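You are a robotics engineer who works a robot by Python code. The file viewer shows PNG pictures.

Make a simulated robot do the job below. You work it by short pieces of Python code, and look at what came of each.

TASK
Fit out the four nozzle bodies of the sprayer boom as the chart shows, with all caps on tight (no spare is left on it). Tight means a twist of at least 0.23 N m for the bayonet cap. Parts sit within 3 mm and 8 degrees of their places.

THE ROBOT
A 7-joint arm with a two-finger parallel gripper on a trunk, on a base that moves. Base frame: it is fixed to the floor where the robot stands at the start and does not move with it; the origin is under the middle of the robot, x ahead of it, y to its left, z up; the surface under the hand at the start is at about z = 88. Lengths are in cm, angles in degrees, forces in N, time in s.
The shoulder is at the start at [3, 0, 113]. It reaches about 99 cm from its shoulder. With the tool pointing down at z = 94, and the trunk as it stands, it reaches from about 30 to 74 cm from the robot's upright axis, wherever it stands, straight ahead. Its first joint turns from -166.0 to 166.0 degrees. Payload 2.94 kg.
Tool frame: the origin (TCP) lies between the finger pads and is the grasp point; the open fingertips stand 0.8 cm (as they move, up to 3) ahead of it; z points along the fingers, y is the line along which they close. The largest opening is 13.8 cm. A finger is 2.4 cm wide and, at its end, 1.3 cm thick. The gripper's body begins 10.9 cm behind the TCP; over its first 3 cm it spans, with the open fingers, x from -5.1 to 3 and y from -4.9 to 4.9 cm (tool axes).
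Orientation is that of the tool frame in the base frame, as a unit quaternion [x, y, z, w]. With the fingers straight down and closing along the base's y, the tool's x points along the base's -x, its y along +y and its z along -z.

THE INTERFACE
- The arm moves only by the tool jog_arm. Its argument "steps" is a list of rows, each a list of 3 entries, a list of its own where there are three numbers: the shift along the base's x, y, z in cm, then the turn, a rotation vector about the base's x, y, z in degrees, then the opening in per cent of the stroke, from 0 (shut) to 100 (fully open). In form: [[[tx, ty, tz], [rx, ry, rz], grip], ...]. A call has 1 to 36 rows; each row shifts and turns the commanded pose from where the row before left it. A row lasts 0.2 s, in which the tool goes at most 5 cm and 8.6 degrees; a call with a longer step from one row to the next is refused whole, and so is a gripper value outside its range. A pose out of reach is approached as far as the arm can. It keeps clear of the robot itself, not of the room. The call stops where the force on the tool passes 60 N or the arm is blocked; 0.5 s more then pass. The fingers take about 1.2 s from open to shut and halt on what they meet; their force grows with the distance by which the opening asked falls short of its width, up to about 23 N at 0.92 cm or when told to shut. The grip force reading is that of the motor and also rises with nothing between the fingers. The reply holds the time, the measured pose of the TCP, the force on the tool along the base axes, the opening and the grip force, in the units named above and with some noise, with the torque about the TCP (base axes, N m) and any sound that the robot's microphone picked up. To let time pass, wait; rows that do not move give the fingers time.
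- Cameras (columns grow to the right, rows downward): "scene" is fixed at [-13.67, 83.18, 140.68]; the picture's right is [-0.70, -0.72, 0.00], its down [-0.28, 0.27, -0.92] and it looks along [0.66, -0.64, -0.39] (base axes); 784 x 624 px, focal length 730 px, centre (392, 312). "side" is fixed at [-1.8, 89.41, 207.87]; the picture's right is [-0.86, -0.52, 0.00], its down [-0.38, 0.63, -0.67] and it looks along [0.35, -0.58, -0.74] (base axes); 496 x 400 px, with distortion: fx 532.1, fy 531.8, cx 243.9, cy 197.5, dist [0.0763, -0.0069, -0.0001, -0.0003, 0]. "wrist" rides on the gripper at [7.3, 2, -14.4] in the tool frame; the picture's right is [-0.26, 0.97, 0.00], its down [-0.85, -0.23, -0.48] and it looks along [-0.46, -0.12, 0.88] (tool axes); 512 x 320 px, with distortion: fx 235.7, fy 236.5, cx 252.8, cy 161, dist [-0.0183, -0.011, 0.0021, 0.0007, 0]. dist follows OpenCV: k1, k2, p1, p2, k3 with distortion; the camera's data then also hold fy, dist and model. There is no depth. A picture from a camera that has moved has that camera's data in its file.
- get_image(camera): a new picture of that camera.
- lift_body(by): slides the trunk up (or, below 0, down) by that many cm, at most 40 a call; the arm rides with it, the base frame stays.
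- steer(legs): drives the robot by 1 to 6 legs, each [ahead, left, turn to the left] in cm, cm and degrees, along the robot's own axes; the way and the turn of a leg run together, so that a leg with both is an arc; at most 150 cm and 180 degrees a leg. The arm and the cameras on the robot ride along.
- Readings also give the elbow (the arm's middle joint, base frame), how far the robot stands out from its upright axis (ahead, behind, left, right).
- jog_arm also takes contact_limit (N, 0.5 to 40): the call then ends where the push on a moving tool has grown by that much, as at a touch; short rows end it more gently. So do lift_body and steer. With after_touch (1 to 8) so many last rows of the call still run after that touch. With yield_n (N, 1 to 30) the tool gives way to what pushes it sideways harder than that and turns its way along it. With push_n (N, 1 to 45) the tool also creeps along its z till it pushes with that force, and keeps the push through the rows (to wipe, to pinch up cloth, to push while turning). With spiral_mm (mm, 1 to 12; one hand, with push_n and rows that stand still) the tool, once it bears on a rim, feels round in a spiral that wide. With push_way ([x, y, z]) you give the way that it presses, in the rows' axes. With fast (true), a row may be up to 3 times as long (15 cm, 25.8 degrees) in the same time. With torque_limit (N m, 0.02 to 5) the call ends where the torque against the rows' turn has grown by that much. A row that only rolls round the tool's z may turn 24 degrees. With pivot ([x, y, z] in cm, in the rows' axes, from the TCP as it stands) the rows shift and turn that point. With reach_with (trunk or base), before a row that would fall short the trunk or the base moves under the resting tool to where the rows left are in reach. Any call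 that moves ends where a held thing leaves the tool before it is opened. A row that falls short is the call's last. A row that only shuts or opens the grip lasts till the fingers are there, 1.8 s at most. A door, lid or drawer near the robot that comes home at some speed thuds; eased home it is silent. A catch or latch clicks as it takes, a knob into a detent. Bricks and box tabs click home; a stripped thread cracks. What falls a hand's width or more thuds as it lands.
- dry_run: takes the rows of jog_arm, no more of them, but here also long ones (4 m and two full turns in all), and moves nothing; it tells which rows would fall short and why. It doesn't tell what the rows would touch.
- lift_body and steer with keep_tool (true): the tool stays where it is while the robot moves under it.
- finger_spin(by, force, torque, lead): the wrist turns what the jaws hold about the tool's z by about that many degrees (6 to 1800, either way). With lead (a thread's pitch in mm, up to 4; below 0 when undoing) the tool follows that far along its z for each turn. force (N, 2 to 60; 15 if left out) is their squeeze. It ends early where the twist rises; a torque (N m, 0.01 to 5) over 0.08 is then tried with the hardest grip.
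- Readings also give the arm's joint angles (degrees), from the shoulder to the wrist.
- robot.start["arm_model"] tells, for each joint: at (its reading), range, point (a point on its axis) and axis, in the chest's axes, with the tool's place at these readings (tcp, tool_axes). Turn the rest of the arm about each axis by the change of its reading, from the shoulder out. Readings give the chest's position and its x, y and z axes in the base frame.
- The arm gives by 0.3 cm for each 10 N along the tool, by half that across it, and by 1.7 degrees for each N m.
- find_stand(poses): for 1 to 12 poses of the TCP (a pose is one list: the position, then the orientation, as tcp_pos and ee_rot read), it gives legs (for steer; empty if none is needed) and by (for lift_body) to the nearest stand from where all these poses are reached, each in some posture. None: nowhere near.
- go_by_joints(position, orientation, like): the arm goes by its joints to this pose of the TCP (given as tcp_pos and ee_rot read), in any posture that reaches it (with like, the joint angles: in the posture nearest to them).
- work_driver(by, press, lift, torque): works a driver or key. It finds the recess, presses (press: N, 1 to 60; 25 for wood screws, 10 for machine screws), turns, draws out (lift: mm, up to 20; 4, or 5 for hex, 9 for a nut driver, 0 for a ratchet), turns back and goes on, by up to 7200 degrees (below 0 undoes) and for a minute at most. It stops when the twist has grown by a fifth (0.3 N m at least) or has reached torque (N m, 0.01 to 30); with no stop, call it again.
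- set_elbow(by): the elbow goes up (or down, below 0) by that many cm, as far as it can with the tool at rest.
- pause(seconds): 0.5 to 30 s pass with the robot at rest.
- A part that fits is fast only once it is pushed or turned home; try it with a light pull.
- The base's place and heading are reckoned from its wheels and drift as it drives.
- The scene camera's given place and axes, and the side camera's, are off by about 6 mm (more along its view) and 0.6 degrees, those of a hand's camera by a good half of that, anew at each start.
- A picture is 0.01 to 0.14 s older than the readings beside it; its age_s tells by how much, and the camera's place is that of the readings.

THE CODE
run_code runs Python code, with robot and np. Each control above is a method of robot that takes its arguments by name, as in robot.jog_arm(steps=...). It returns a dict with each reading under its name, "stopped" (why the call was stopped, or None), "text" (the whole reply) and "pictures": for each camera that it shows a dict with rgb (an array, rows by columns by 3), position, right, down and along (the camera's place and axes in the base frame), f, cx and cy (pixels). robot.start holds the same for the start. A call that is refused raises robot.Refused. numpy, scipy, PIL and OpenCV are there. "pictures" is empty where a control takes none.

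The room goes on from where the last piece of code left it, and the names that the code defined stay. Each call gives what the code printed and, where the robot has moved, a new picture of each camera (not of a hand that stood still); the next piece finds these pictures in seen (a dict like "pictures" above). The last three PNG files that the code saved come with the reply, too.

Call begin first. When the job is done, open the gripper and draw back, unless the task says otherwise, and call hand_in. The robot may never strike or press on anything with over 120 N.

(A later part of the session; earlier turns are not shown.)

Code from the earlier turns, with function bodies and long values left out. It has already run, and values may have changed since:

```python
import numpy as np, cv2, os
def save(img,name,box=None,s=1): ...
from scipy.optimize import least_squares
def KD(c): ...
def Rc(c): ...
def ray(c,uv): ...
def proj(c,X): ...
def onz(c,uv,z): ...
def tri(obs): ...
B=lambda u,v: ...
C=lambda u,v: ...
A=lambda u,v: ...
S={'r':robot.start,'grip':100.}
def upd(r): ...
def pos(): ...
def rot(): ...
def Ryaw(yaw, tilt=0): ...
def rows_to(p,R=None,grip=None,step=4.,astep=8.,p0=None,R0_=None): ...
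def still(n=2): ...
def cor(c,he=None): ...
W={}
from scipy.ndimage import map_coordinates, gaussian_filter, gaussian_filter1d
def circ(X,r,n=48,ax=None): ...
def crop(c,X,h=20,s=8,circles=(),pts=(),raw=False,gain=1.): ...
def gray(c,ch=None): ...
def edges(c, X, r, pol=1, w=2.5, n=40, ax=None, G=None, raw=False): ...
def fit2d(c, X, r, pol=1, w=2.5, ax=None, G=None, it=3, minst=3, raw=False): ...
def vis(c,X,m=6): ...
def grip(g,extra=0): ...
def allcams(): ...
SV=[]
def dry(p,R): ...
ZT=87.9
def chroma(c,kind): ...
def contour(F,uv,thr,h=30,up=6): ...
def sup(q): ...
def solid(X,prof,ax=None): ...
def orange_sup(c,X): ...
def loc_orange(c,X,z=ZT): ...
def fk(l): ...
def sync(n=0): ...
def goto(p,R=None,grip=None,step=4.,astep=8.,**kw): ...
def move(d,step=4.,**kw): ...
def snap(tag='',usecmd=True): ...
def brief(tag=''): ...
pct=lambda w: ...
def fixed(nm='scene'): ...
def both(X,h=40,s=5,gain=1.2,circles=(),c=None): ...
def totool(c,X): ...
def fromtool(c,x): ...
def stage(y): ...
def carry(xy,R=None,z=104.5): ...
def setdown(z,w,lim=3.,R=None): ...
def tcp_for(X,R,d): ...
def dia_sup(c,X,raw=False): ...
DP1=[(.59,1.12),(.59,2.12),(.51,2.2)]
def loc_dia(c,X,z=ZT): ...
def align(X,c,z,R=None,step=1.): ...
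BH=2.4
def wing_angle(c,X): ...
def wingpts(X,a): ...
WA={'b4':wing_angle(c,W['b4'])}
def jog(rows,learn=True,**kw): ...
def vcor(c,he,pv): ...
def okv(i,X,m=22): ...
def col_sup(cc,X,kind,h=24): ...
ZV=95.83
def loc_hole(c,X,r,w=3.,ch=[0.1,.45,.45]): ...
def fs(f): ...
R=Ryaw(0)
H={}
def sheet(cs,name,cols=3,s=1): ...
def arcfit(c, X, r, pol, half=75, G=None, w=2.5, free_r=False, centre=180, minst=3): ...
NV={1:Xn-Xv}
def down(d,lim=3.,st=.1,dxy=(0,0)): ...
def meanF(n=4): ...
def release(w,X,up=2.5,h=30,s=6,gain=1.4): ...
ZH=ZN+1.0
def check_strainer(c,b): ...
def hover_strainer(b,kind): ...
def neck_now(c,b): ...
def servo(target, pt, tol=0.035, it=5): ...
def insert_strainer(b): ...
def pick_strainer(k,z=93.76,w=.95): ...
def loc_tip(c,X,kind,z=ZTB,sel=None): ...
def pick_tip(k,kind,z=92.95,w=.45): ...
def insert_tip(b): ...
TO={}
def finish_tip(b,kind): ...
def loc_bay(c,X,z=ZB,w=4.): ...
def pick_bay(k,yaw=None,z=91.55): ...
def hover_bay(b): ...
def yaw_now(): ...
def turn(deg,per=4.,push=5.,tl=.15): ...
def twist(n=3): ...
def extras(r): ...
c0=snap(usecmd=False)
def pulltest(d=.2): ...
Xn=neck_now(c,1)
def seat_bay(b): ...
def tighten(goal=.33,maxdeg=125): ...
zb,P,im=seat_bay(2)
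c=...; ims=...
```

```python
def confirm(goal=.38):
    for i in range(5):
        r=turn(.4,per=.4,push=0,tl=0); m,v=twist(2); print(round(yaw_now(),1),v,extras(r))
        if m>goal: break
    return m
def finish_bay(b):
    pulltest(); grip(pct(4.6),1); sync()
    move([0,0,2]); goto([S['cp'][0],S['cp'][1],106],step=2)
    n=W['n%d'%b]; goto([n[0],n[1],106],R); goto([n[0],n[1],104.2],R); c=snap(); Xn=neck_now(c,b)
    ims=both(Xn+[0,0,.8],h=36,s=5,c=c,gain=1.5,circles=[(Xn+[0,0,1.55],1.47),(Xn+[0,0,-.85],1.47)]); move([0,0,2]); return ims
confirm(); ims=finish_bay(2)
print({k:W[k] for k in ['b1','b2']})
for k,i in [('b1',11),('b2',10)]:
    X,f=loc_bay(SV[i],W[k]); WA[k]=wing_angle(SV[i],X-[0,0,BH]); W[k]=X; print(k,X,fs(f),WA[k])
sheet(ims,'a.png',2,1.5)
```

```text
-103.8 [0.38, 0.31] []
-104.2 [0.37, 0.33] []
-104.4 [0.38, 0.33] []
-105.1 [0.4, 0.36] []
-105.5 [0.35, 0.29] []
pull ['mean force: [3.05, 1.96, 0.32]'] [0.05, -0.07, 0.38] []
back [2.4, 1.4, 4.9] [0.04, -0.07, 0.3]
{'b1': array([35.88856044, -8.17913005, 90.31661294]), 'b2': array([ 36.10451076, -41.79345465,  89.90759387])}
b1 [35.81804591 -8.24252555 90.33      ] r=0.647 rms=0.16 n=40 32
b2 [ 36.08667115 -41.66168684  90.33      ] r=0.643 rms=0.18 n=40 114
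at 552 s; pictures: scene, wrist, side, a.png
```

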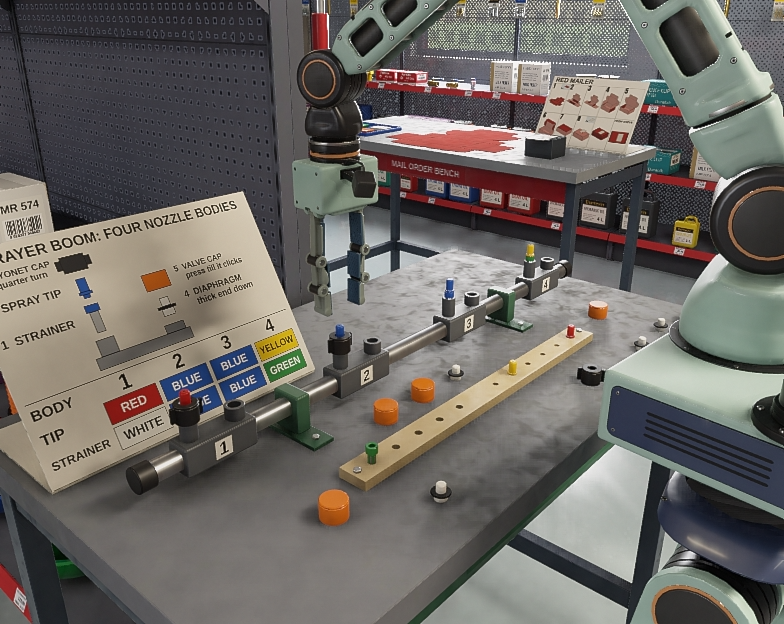

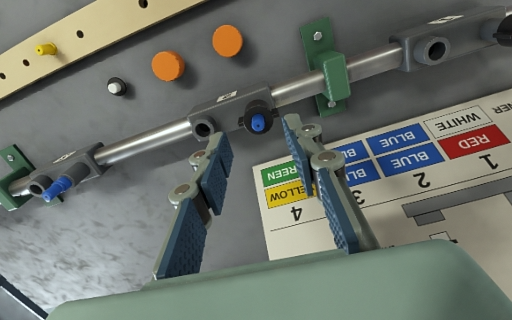

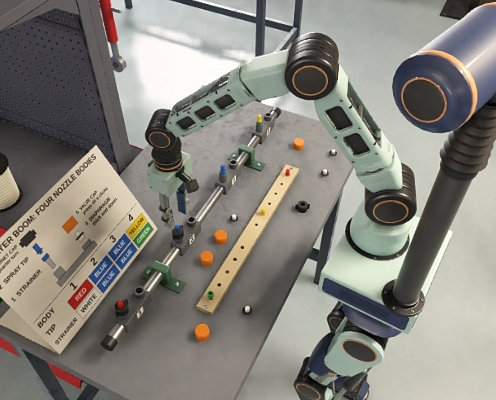

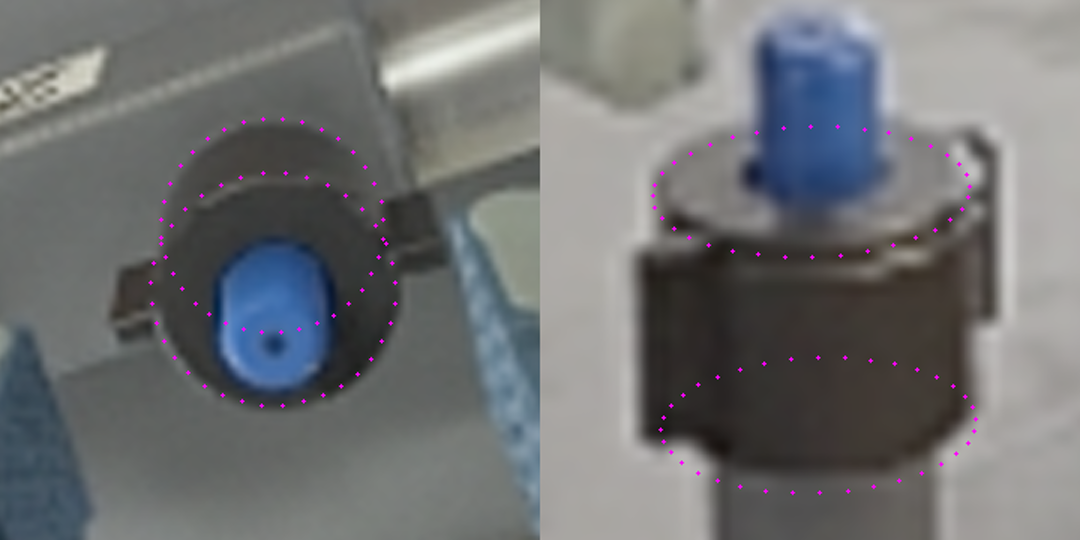

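```python
def pulltest(d=None):
    f0=S['r']['contact_force'][2]; d=float(np.clip((max(f0,0)+4.5)*.04,.18,.42))
    r=upd(robot.jog_arm(steps=[[[0,0,d/2],[0,0,0],S['grip']]]*2+[[[0,0,0],[0,0,0],S['grip']]]*3)); print('pull',[l for l in r['text'].split('\n') if 'mean' in l],r['wrist_torque'],extras(r))
    r=upd(robot.jog_arm(steps=[[[0,0,-.09],[0,0,0],S['grip']]]*2+[[[0,0,0],[0,0,0],S['grip']]]*2)); print('back',r['contact_force'],r['wrist_torque'])
t=robot.dry_run(steps=rows_to([35.8,-8.2,106],Ryaw(32),None,8,20)+[[[0,0,-7.25],[0,0,0],30.]]*2)['text']; print(t)
assert t.startswith('every')
ims=pick_bay('b1',32)
zb,P,im=seat_bay(3); ims+=im
if zb<96.98:
    m=tighten(); c=snap(usecmd=False); ims+=both(fromtool(c,P)+[0,0,1],h=36,s=5,c=c,gain=1.5)
sheet(ims,'a.png',4)
```

```text
every row is in reach
[35.92 -8.18 90.33] r=0.651 rms=0.18 n=40 wing 32
 e [-0.003  0.031  0.003]
pre [-0.014 -0.013  1.217] r=0.660 rms=0.19 n=40
closed p [35.89, -8.11, 91.48] cp [35.87, -8.14, 91.55] ypr [31.9, -0.1, -0.0] F [0.4, 0.2, 0.1] T [0.0, 0.05, -0.01] op 2.94 gf 23.4 | ['mean force: [-0.09, 0.08, -0.1]']
held [-0.02   0.007  1.163] r=0.666 rms=0.18 n=40
far rim [-0.026 -0.009  1.163] r=1.470 rms=0.13 n=19
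 e [-0.004 -0.012 -2.868]
 e [-0.021 -0.014 -0.963]
 p [59.02, -1.28, 100.28] cp [59.08, -1.26, 100.28] ypr [-0.2, 0.0, 0.2] F [-0.9, 0.2, 0.5] T [0.04, 0.04, -0.02] op 2.94 gf 23.0 | ['stopped in row 25: the force on the tool changed by as much as was asked; the commanded pose now lies on the r']
bottom 96.69928500446434
(np.float64(19.6), np.float64(-0.04), 0.04) [] (np.float64(39.8), np.float64(-0.14), 0.03) [] (np.float64(59.6), np.float64(-0.19), 0.06) [] (np.float64(69.6), np.float64(-0.13), 0.1) [] (np.float64(75.4), np.float64(-0.15), 0.18) [] 
75.6:0.16 76.4:0.15 77.1:0.17 77.3:0.23 77.9:0.17 78.6:0.20 78.8:0.19 79.4:0.20 80.0:0.21 80.0:0.16 80.6:0.18 81.3:0.17 81.9:0.22 82.6:0.20 82.6:0.23 83.1:0.20 83.9:0.23 84.5:0.23 85.2:0.20 85.3:0.27 85.8:0.24 86.4:0.25 87.0:0.21 87.5:0.25 87.5:0.20 88.2:0.24 88.5:0.26 89.1:0.25 89.6:0.22 90.3:0.24 90.7:0.26 91.4:0.26 92.0:0.24 92.0:0.25 92.7:0.23 93.1:0.25 93.7:0.17 94.6:0.21 94.6:0.18 95.0:0.22 95.4:0.24 95.9:0.25 96.8:0.14 97.2:0.22 97.5:0.24 98.2:0.24 98.7:0.26 99.0:0.27 99.4:0.28 99.9:0.28 100.5:0.28 101.0:0.33 [0.33, 0.29, 0.23] 101.5:0.31 101.9:0.37 [0.37, 0.32, 0.31] 
final 102.1 dz -0.31 [0.31, 0.25, 0.21] [-0.3, -0.3, 4.2]
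at 602 s; pictures: scene, wrist, side, a.png
```

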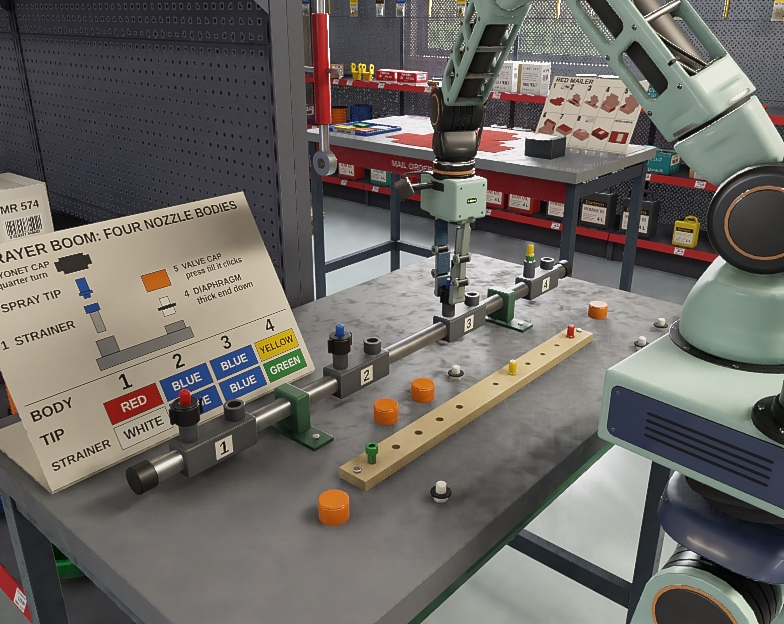

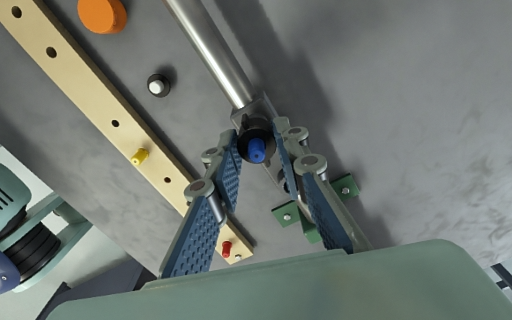

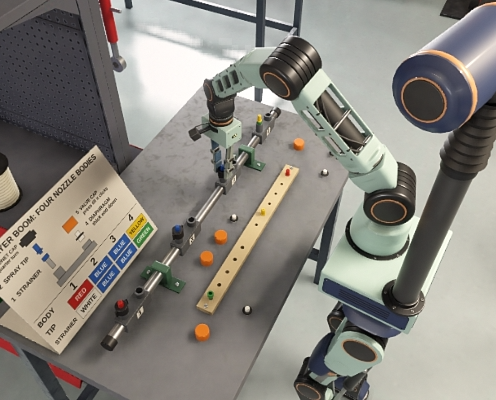

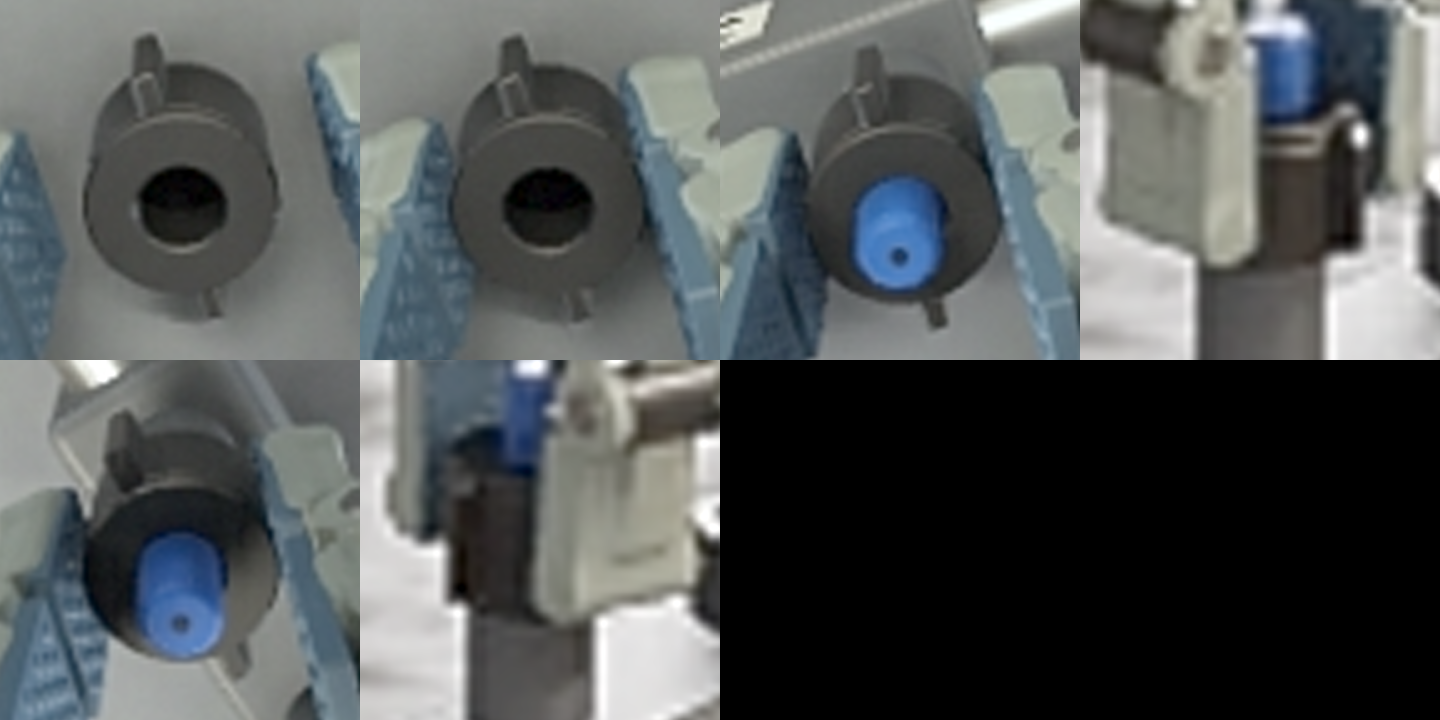

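```python
def confirm(n=10):
    v=[]
    for i in range(n):
        t=S['r']['wrist_torque'][2]
        r=turn(.5 if t<.36 else .25,per=.5,push=0,tl=0); v.append(r['wrist_torque'][2])
        if extras(r): print(extras(r)); break
        if v[-1]>.46: break
    print(round(yaw_now(),1),v); return np.mean(v[-4:])
m=confirm(); c=snap(usecmd=False); ims=both(fromtool(c,P)+[0,0,1],h=36,s=5,c=c,gain=1.5)
if m>.32: ims+=finish_bay(3)
sheet(ims,'a.png',4)
```

```text
-105.3 [0.41, 0.39, 0.39, 0.36, 0.34, 0.36, 0.41, 0.38, 0.35, 0.37]
pull ['mean force: [-2.17, -1.81, -2.61]'] [-0.07, -0.06, 0.36] []
back [-1.5, -1.9, 0.4] [-0.03, -0.01, 0.29]
at 614 s; pictures: scene, wrist, side, a.png
```

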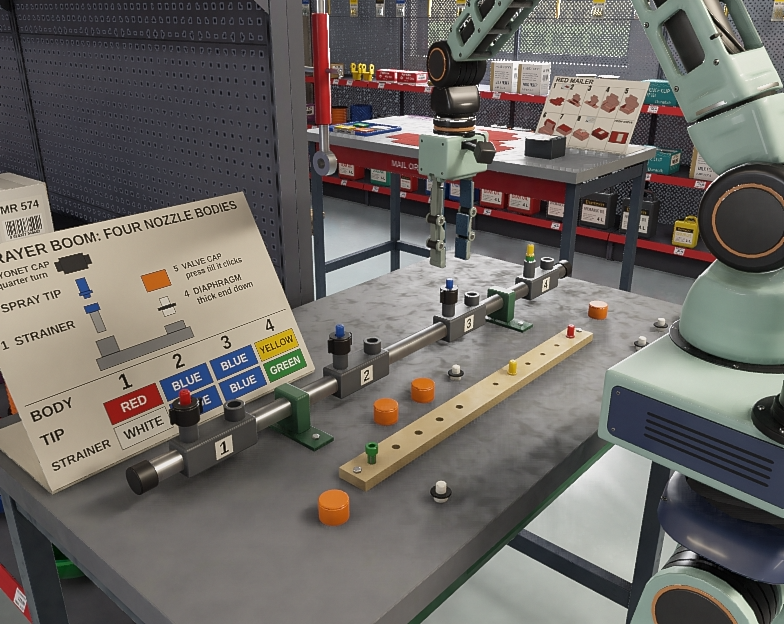

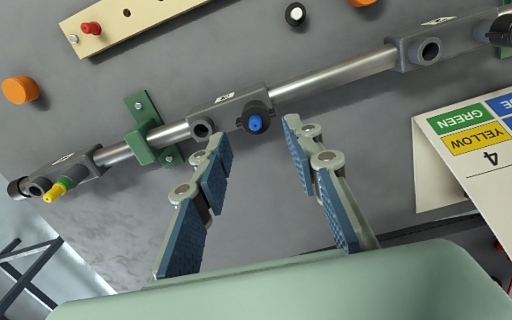

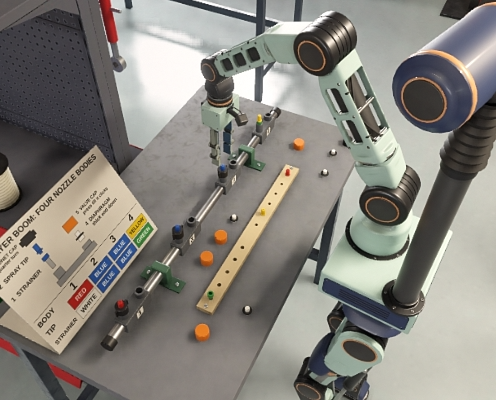

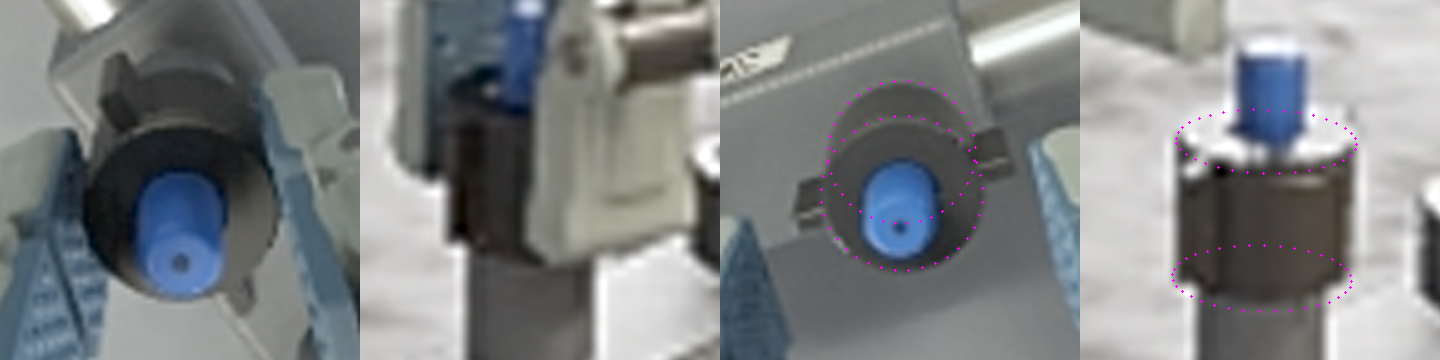

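```python
goto([50,-25,106],R)
ims=pick_bay('b2',-66)
zb,P,im=seat_bay(4); ims+=im
if zb<96.98:
    m=tighten(); m=confirm(); c=snap(usecmd=False); ims+=both(fromtool(c,P)+[0,0,1],h=36,s=5,c=c,gain=1.5)
    if m>.32: ims+=finish_bay(4)
sheet(ims,'a.png',4)
```

```text
[ 36.09 -41.65  90.33] r=0.639 rms=0.16 n=40 wing -66
 e [-0.066  0.04  -0.022] e [ 0.013 -0.037 -0.052]
pre [-0.039 -0.043  1.272] r=0.644 rms=0.19 n=40
closed p [36.03, -41.56, 91.63] cp [36.07, -41.59, 91.55] ypr [-65.9, -0.2, -0.1] F [0.4, 0.2, 0.1] T [0.01, 0.02, -0.01] op 2.92 gf 22.8 | ['mean force: [-0.02, 0.13, -0.07]']
held [-0.045  0.026  1.277] r=0.649 rms=0.22 n=40
far rim [-0.016  0.009  1.277] r=1.470 rms=0.26 n=20
 e [-0.033  0.096 -2.94 ] e [-0.031  0.091 -2.957]
 e [-0.072  0.074 -0.961] e [-0.004 -0.011 -1.024]
 p [61.02, -26.24, 100.78] cp [60.96, -26.14, 100.78] ypr [0.1, -0.0, 0.2] F [-0.1, 0.5, 0.2] T [-0.04, 0.0, -0.03] op 2.92 gf 22.9 | ['stopped in row 21: the force on the tool changed by as much as was asked; the commanded pose now lies on the r']
bottom 97.12725771343936
at 636 s; pictures: scene, wrist, side, a.png
```

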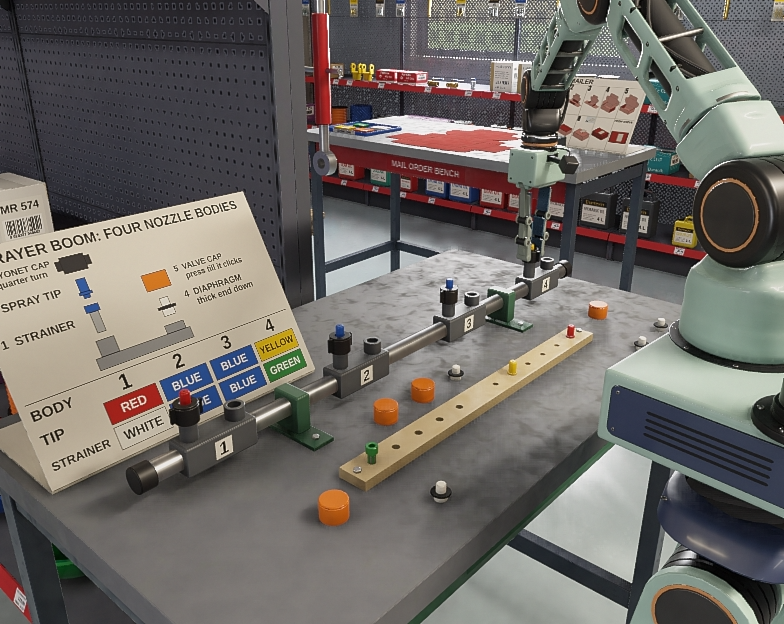

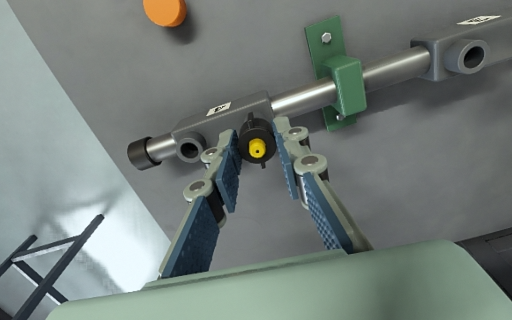

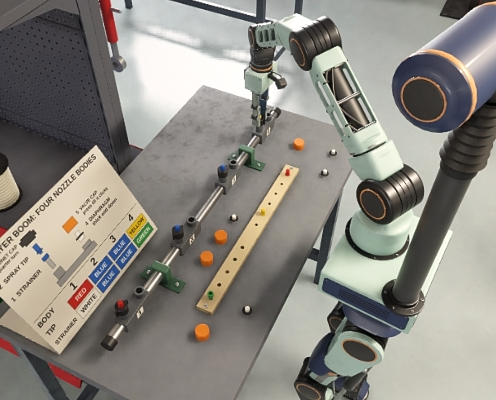

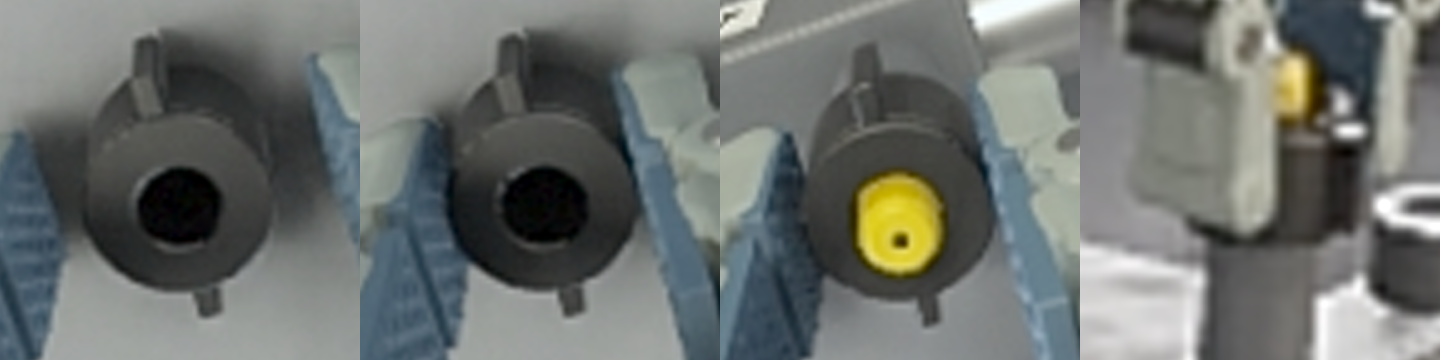

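```python
c=snap(); Xn=neck_now(c,4)
print('neck - assumed centre',(Xn-fromtool(c,P)).round(3))
for cen,half in [(0,60),(30,50),(-30,50)]:
    Xo,f=arcfit(c,fromtool(c,H['top']),1.47,1,half,centre=cen); print('far rim',totool(c,Xo).round(3),fs(f))
Xh,f=arcfit(c,fromtool(c,H['top']),.65,-1,80,G=gray(c)); print('hole',totool(c,Xh).round(3),fs(f))
Xb,f=arcfit(c,fromtool(c,P),1.47,1,60); print('bottom',totool(c,Xb).round(3),fs(f))
sheet([crop(c,fromtool(c,H['top']),h=34,s=12,gain=1.6,circles=[(fromtool(c,H['top']),1.47),(fromtool(c,H['top']),.65),(fromtool(c,P),1.47),(Xn-[0,0,3.1],1.05)])],'a.png',1)
```

```text
neck - assumed centre [-0.098 -0.025  0.113]
far rim [-0.022  0.002  1.277] r=1.470 rms=0.31 n=21
far rim [-0.026 -0.003  1.277] r=1.470 rms=0.12 n=18
far rim [-0.024 -0.007  1.277] r=1.470 rms=0.46 n=18
hole [-0.031 -0.012  1.277] r=0.650 rms=0.20 n=32
bottom [-0.063 -0.006  3.677] r=1.470 rms=0.23 n=23
at 636 s; pictures: a.png
```

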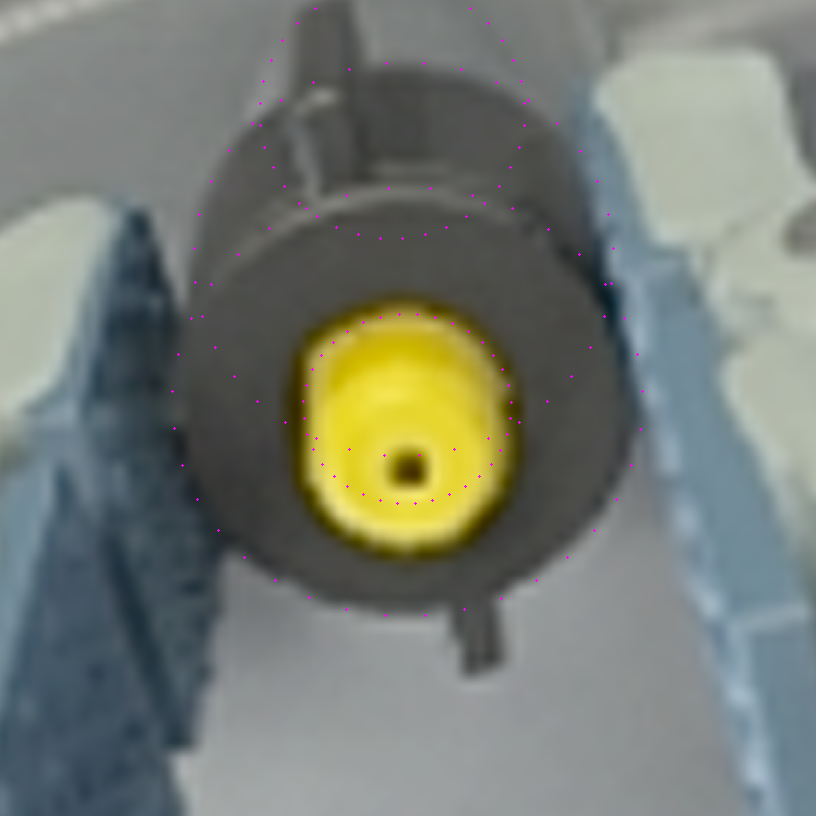

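```python
P[:2]=[-.04,-.005]
move([0,0,.25]); move([-.08,0,0])
c,e=servo(lambda c:neck_now(c,4),P,tol=.04,it=5)
r=down(1.0,4,.07); brief(); c=snap(); zb=fromtool(c,P)[2]; print('bottom',zb,(neck_now(c,4)-fromtool(c,P)).round(3))
ims=both(fromtool(c,P)+[0,0,1],h=36,s=5,c=c,gain=1.5)
if zb<96.9:
    m=tighten(); m=confirm(); c=snap(usecmd=False); ims+=both(fromtool(c,P)+[0,0,1],h=36,s=5,c=c,gain=1.5)
    if m>.32: ims+=finish_bay(4)
sheet(ims,'a.png',4)
```

```text
e [ 0.008 -0.069 -0.235] e [ 0.019  0.01  -0.249]
 p [60.81, -26.27, 100.41] cp [60.89, -26.2, 100.41] ypr [0.1, -0.0, 0.2] F [-1.0, -0.5, 0.9] T [0.01, 0.01, 0.0] op 2.92 gf 23.1 | ['stopped in row 15: the force on the tool changed by as much as was asked; the commanded pose now lies on the r']
bottom 96.73876619288637 [-0.009 -0.003  0.501]
(np.float64(19.8), np.float64(-0.05), 0.03) [] (np.float64(39.9), np.float64(-0.06), 0.03) [] (np.float64(60.0), np.float64(-0.11), 0.0) [] (np.float64(69.9), np.float64(-0.16), 0.1) [] (np.float64(75.6), np.float64(-0.17), 0.15) [] 
76.5:0.14 76.6:0.19 77.2:0.18 77.9:0.18 78.1:0.19 78.8:0.19 79.4:0.22 79.7:0.16 80.3:0.21 80.9:0.19 80.9:0.19 81.7:0.20 82.2:0.23 83.0:0.15 83.1:0.17 83.5:0.18 84.4:0.22 84.9:0.18 85.0:0.14 85.7:0.20 86.2:0.15 86.6:0.21 87.2:0.26 87.2:0.21 88.0:0.26 88.5:0.23 89.1:0.21 90.0:0.17 90.1:0.19 90.4:0.21 91.2:0.17 91.9:0.21 92.1:0.21 92.5:0.24 93.1:0.21 93.5:0.24 94.4:0.24 94.7:0.25 94.9:0.27 95.4:0.26 95.8:0.27 96.4:0.25 96.9:0.26 97.2:0.28 97.8:0.26 98.6:0.23 99.0:0.20 99.6:0.18 100.1:0.27 100.7:0.27 101.1:0.26 101.1:0.27 101.9:0.29 102.5:0.32 [0.32, 0.21, 0.22] 102.7:0.43 [0.43, 0.33, 0.26] 
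final 103.0 dz -0.09 [0.26, 0.21, 0.22] [2.1, 1.2, 4.5]
-105.2 [0.41, 0.39, 0.43, 0.39, 0.37, 0.39, 0.37, 0.42, 0.38, 0.38]
pull ['mean force: [1.85, 1.45, -3.35]'] [0.03, -0.02, 0.38] []
back [1.0, 2.4, -0.4] [0.05, 0.03, 0.34]
at 687 s; pictures: scene, wrist, side, a.png
```

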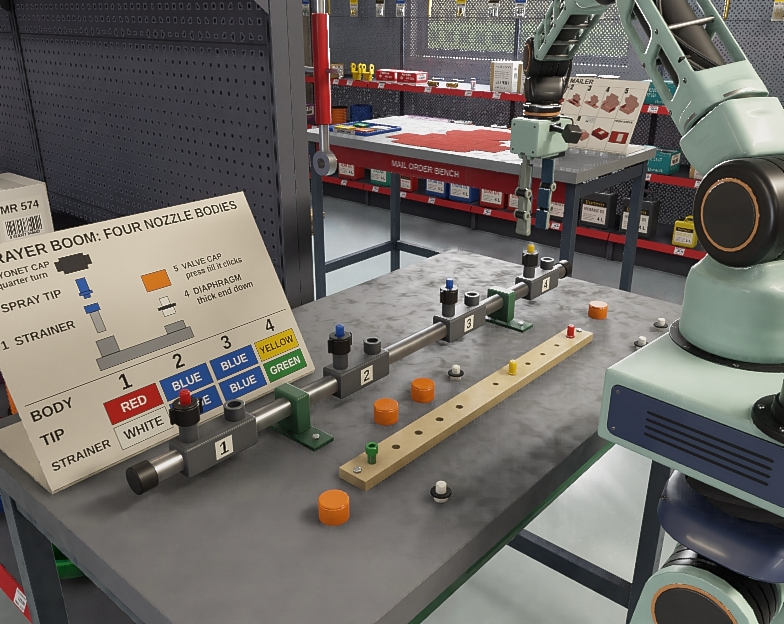

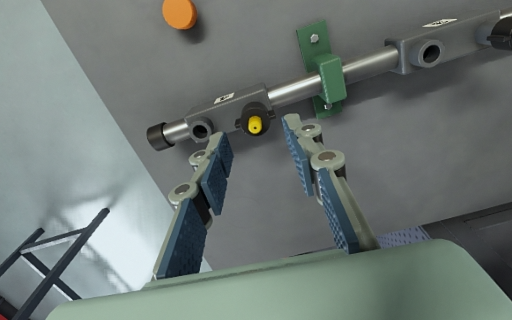

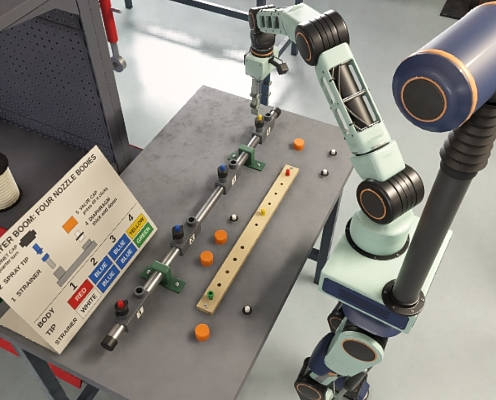

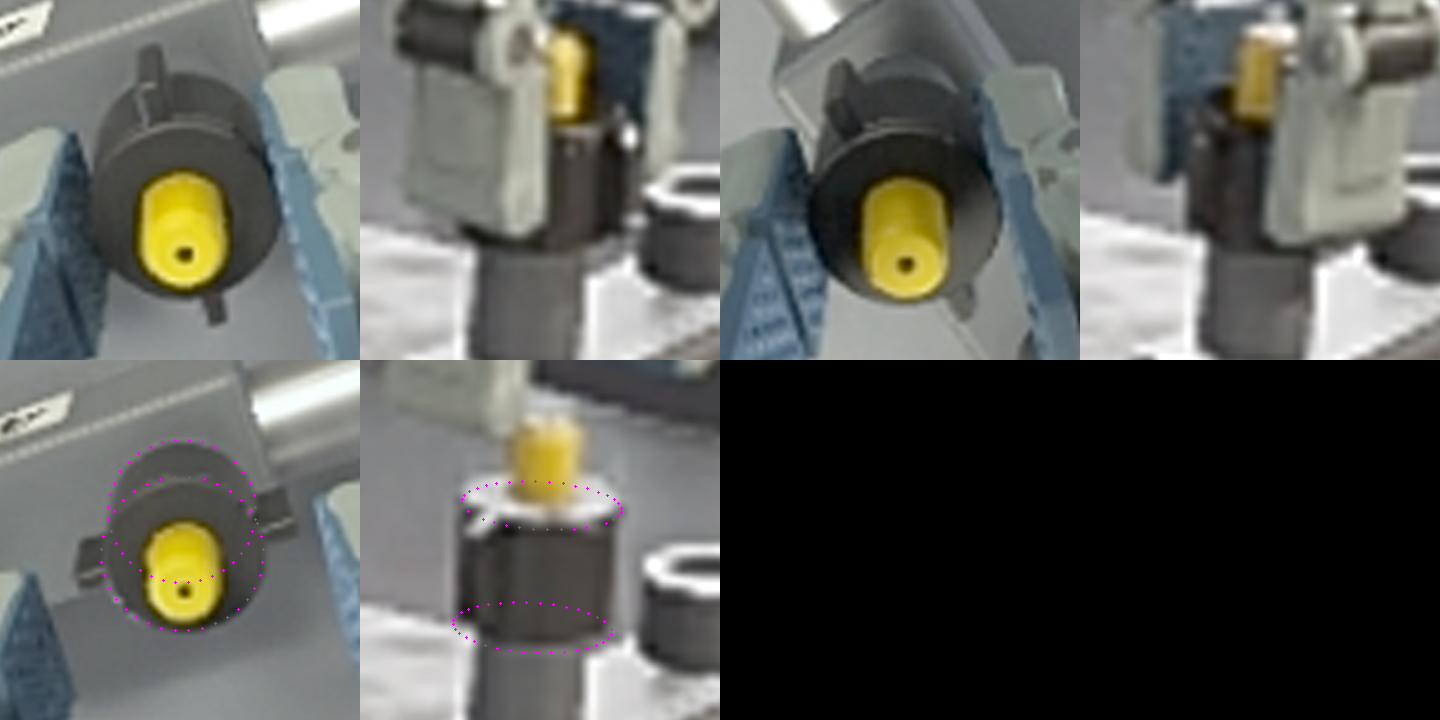

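```python
ZD=87.95; GY=-.02
def pick_dia(k,z=92.27,w=.45):
    X=W[k].copy()
    goto([S['cp'][0],S['cp'][1],max(S['cp'][2],106)]); goto([X[0],X[1],106],R,pct(3.6)); goto([X[0],X[1],94.6],R,step=3); c=snap()
    X,e=loc_dia(c,X,ZD); print(X.round(2),e); assert e<.4
    P=np.array([0,GY,z-ZD]); e=X-fromtool(c,P); goto([c['cp'][0]+e[0],c['cp'][1]+e[1],z],R,step=.8)
    c,e=servo(lambda c:loc_dia(c,X,ZD)[0],P,tol=.06,it=3)
    X,e=loc_dia(c,X,ZD); H['pre']=totool(c,X); print('pre',H['pre'].round(3),e)
    ims=[crop(c,X+[0,0,1.2],h=24,s=7.5,gain=1.3)]
    grip(pct(w),1); brief('closed'); assert 1.1<S['r']['opening']<1.35
    move([0,0,2],step=.7); c=snap(); Xb=fromtool(c,H['pre'])
    Xf,f=arcfit(c,Xb+[0,0,.88],1.23,1,35,w=2.); print('flange near',totool(c,Xf).round(3),fs(f))
    Xt,f=arcfit(c,Xb+[0,0,2.14],.59,-1,65,centre=0,w=2.); print('stem top',totool(c,Xt).round(3),fs(f))
    Xu,f=arcfit(c,Xb+[0,0,1.12],.59,-1,60,w=2.); print('stem foot',totool(c,Xu).round(3),fs(f))
    H['foot']=totool(c,Xu)
    ims+=[crop(c,Xb+[0,0,1.2],h=24,s=7.5,gain=1.3,circles=[(Xb+[0,0,.88],1.23),(Xb+[0,0,2.14],.59)])]
    return ims
ZO=ZH+2.12
def orifice(c,X,kind,w=4):
    cc=cor(c); uv=proj(cc,X); a=c['rgb'].astype(float); G={'red':a[...,0],'blue':a[...,2],'yellow':a[...,0]}[kind]
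    D=gaussian_filter(G,2.6)-gaussian_filter(G,1.0); u,v=int(round(uv[0])),int(round(uv[1]))
    pa=D[v-w:v+w+1,u-w:u+w+1]; j=np.unravel_index(pa.argmax(),pa.shape); v,u=v-w+j[0],u-w+j[1]
    X0=onz(cc,(u,v),X[2]); f=None
    pa=G[v-3:v+4,u-3:u+4]; yy,xx=np.mgrid[-3:4,-3:4]; m=(xx**2+yy**2)<=10
    s=least_squares(lambda p:(p[0]+p[5]*xx+p[6]*yy-p[1]*np.exp(-((xx-p[2])**2+(yy-p[3])**2)/(2*p[4]**2))-pa)[m],[pa.max(),pa.max()-pa.min(),0,0,1.2,0,0])
    return onz(cc,(u+s.x[2],v+s.x[3]),X[2]),s.x
KIND={1:'red',2:'blue',3:'blue',4:'yellow'}; VO={}
def hover_dia(b):
    v=W['v%d'%b]; P=H['pre'].copy(); P[:2]=[(P[0]+H['foot'][0])/2,(GY+H['foot'][1])/2]
    carry(v[:2],R,z=106.6); goto([v[0]+.2,v[1],ZV+P[2]+4.6],R,step=1); c=snap()
    Xv,f=loc_hole(c,np.array([v[0],v[1],ZV]),.82); print('valve',Xv.round(3),fs(f)); assert f['rms']<.3
    Xo,p=orifice(c,np.array([*(Xv+NV[b]+TO[b]*.5)[:2],ZO]),KIND[b]); VO[b]=Xv-Xo; print('orifice',(Xo-Xv-NV[b]).round(3),p.round(1))
    ims=[crop(c,Xv+[0,3,2],h=60,s=3,gain=1.4,circles=[(Xv,.83),(Xo,.2)])]
    W['t%d'%b]=Xo
    tg=lambda c:orifice(c,W['t%d'%b],KIND[b])[0]+VO[b]
    e=tg(c)-fromtool(c,P); move([e[0],e[1],e[2]+.35],step=1)
    c,e=servo(tg,P)
    ims+=both(Xv+[0,0,.7],h=30,s=6,c=c,gain=1.4,circles=[(tg(c),1.3)])+[crop(c,W['t%d'%b],h=30,s=6,gain=1.3,circles=[(tg(c)-VO[b],.2)])]
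    return P,tg,ims
ims=pick_dia('d1')
P,tg,im=hover_dia(1); ims+=im
sheet(ims,'a.png',3,1.3)
```

```text
[32.37 29.72 87.95] 0.16943155820181666
 e [-0.046 -0.171  0.057] e [-0.049 -0.035  0.042]
pre [ 0.049 -0.055  4.278] 0.29529869535167563
Traceback (most recent call last):
  File "code64", line 41, in <module>
    ims=pick_dia('d1')
  File "code64", line 10, in pick_dia
    ims=[crop(c,X+[0,0,1.2],h=24,s=7.5,gain=1.3)]
         ~~~~^^^^^^^^^^^^^^^^^^^^^^^^^^^^^^^^^^^
  File "code8", line 21, in crop
    im=cv2.warpAffine(np.ascontiguousarray(src),M,(2*h*s,2*h*s),flags=cv2.INTER_CUBIC)
cv2.error: OpenCV(4.12.0) :-1: error: (-5:Bad argument) in function 'warpAffine'
> Overload resolution failed:
>  - Can't parse 'dsize'. Sequence item with index 0 has a wrong type
>  - Can't parse 'dsize'. Sequence item with index 0 has a wrong type
at 693 s; pictures: scene, wrist, side
```

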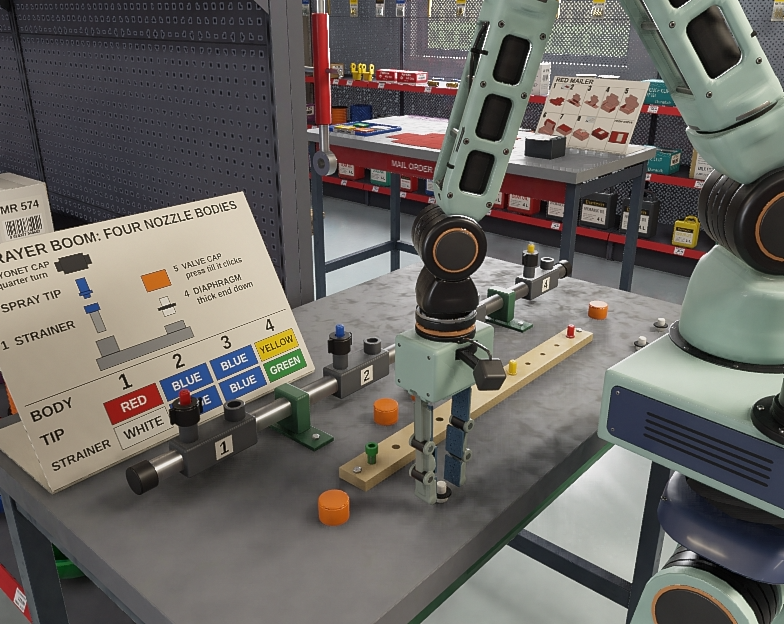

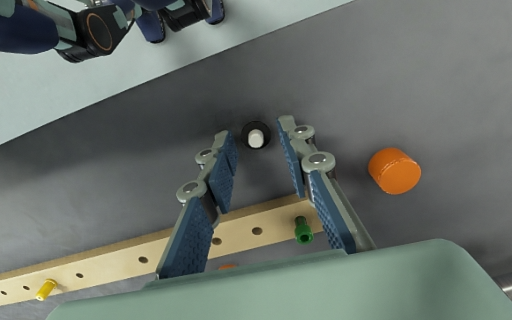

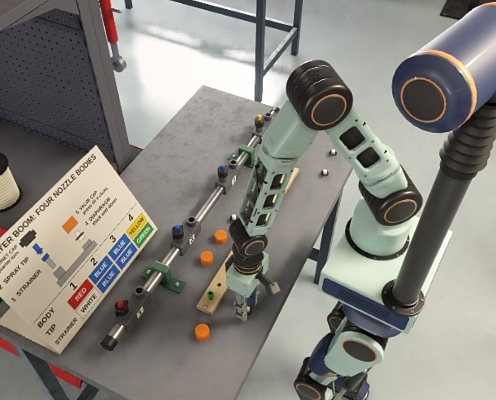

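```python
_crop=crop
def crop(c,X,h=20,s=8,**kw):
    if s!=int(s): return cv2.resize(_crop(c,X,h,8,**kw),(int(2*h*s),int(2*h*s)))
    return _crop(c,X,h,int(s),**kw)
def loc_dia(c,X,z=ZT):
    h1,h2=dia_sup(c,np.array([X[0],X[1],z]))
    s=least_squares(lambda x:sup(proj(cor(c),solid([x[0],x[1],z],DP1)))-h1,X[:2],loss='soft_l1',f_scale=.5)
    return np.array([s.x[0],s.x[1],z]),np.median(np.abs(s.fun))
c=snap(); X,e=loc_dia(c,np.array([32.37,29.72,ZD]),ZD); print(totool(c,X),e); f=fit2d(c,X+[0,0,1.0],1.25,1,2.5); print(totool(c,f['X']),fs(f))
ims=pick_dia('d1')
P,tg,im=hover_dia(1); ims+=im
sheet(ims,'a.png',3,1.3)
```

```text
[ 0.03603132 -0.0659474   4.27834441] 0.2155055152215155
[ 0.04467391 -0.05906813  3.27832107] r=1.261 rms=0.17 n=39
[32.41 29.64 87.95] 0.0784775121187451
 e [-0.124  0.066 -0.01 ] e [-0.036 -0.021  0.008]
pre [ 0.036 -0.041  4.312] 0.16180591993595783
closed p [32.32, 29.72, 92.22] cp [32.34, 29.7, 92.28] ypr [0.0, -0.1, 0.0] F [-0.8, -1.1, -0.7] T [-0.03, 0.01, -0.01] op 1.13 gf 13.1 | ['mean force: [-0.05, 0.05, -0.14]']
flange near [0.027 0.006 3.432] r=1.230 rms=0.13 n=12
stem top [ 5.600e-02 -2.000e-03  2.172e+00] r=0.590 rms=0.34 n=24
stem foot [ 0.053 -0.008  3.192] r=0.590 rms=0.09 n=22
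valve [55.648 42.    95.83 ] r=0.826 rms=0.17 n=40
orifice [ 0.029 -0.012  3.12 ] [153.7 100.7   0.5  -0.    1.3   0.7  -0.8]
 e [ 0.056 -0.1   -0.433] e [-0.059 -0.038 -0.348] e [ 0.024  0.064 -0.39 ] e [ 0.073 -0.006 -0.399] e [-0.046 -0.002 -0.401]
at 708 s; pictures: scene, wrist, side, a.png
```

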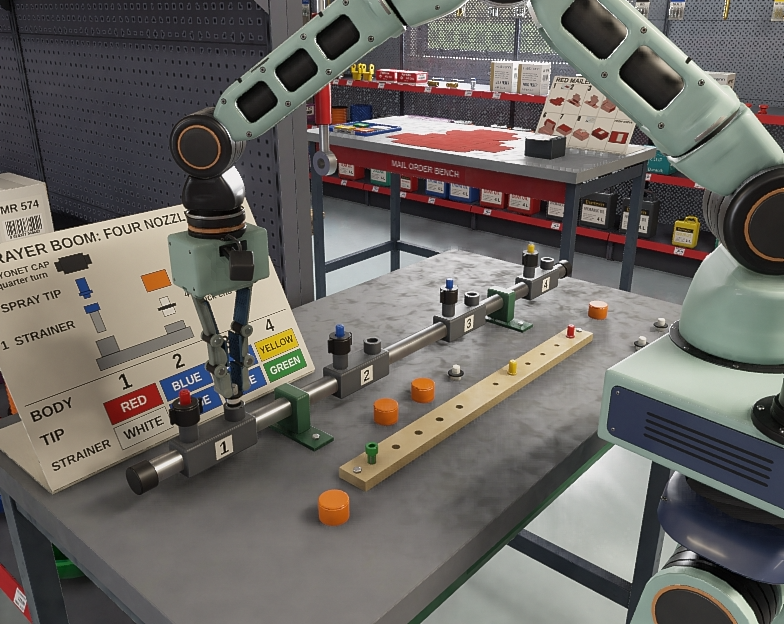

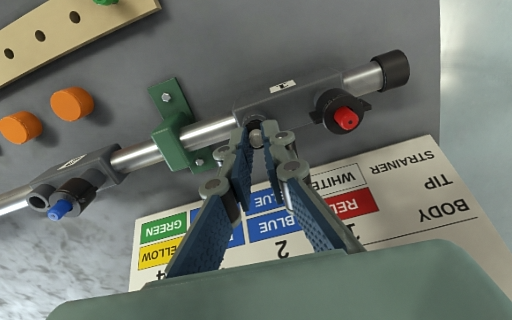

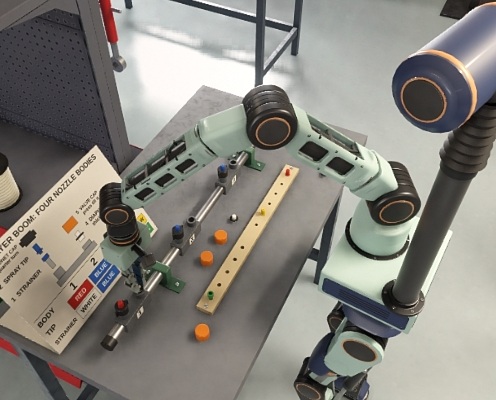

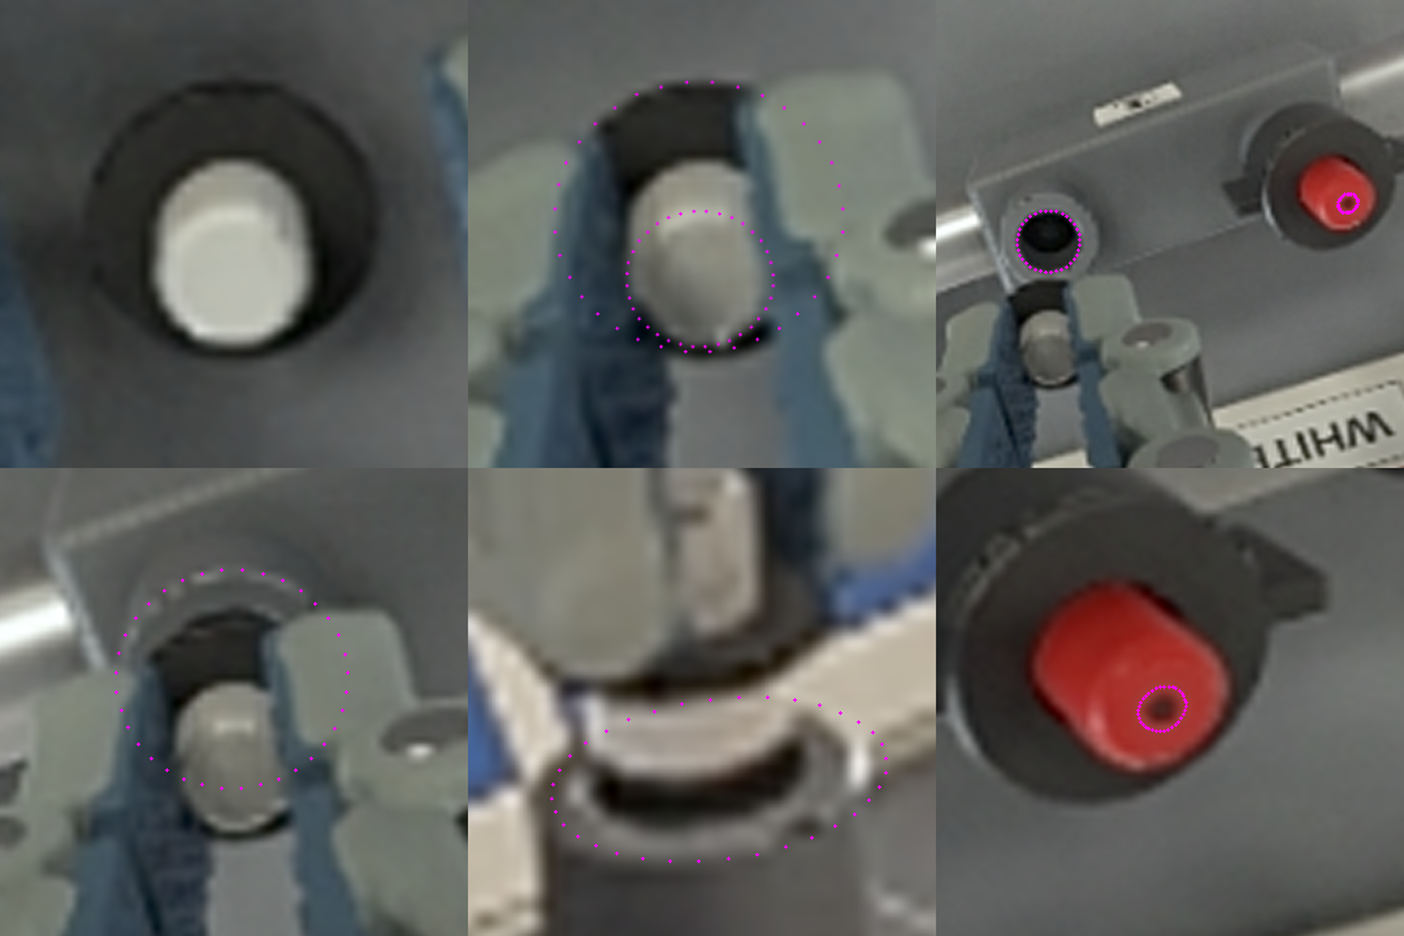

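```python
def seat_dia(b,P,tg,tries=4):
    for i in range(tries):
        r=down(1.65,2.5,.07); c=snap(); e=tg(c)-fromtool(c,P); print('depth',e.round(3),bool(r['stopped']))
        if e[2]>.7: break
        move([0,0,e[2]+.3]); servo(tg,P,tol=.03)
    v=W['v%d'%b]; ims=both(v+[0,0,.4],h=30,s=6,c=c,gain=1.4)[1:]
    if e[2]<=.7: return False,ims
    grip(pct(2.9),1); move([0,0,2],step=.7); c=snap(); Xv=tg(c); X,e=loc_dia(c,Xv,ZV-.88); print('dia-valve',(X-Xv).round(3),e)
    ims+=both(v+[0,0,.4],h=30,s=6,c=c,gain=1.4); goto([S['cp'][0],S['cp'][1],106.3])
    return True,ims
ok,ims=seat_dia(1,P,tg); print(ok); sheet(ims,'a.png',3,1.3)
```

```text
depth [0.027 0.026 0.781] True
dia-valve [ 0.032 -0.038 -0.88 ] 0.06031557561666645
True
at 715 s; pictures: scene, wrist, side, a.png
```

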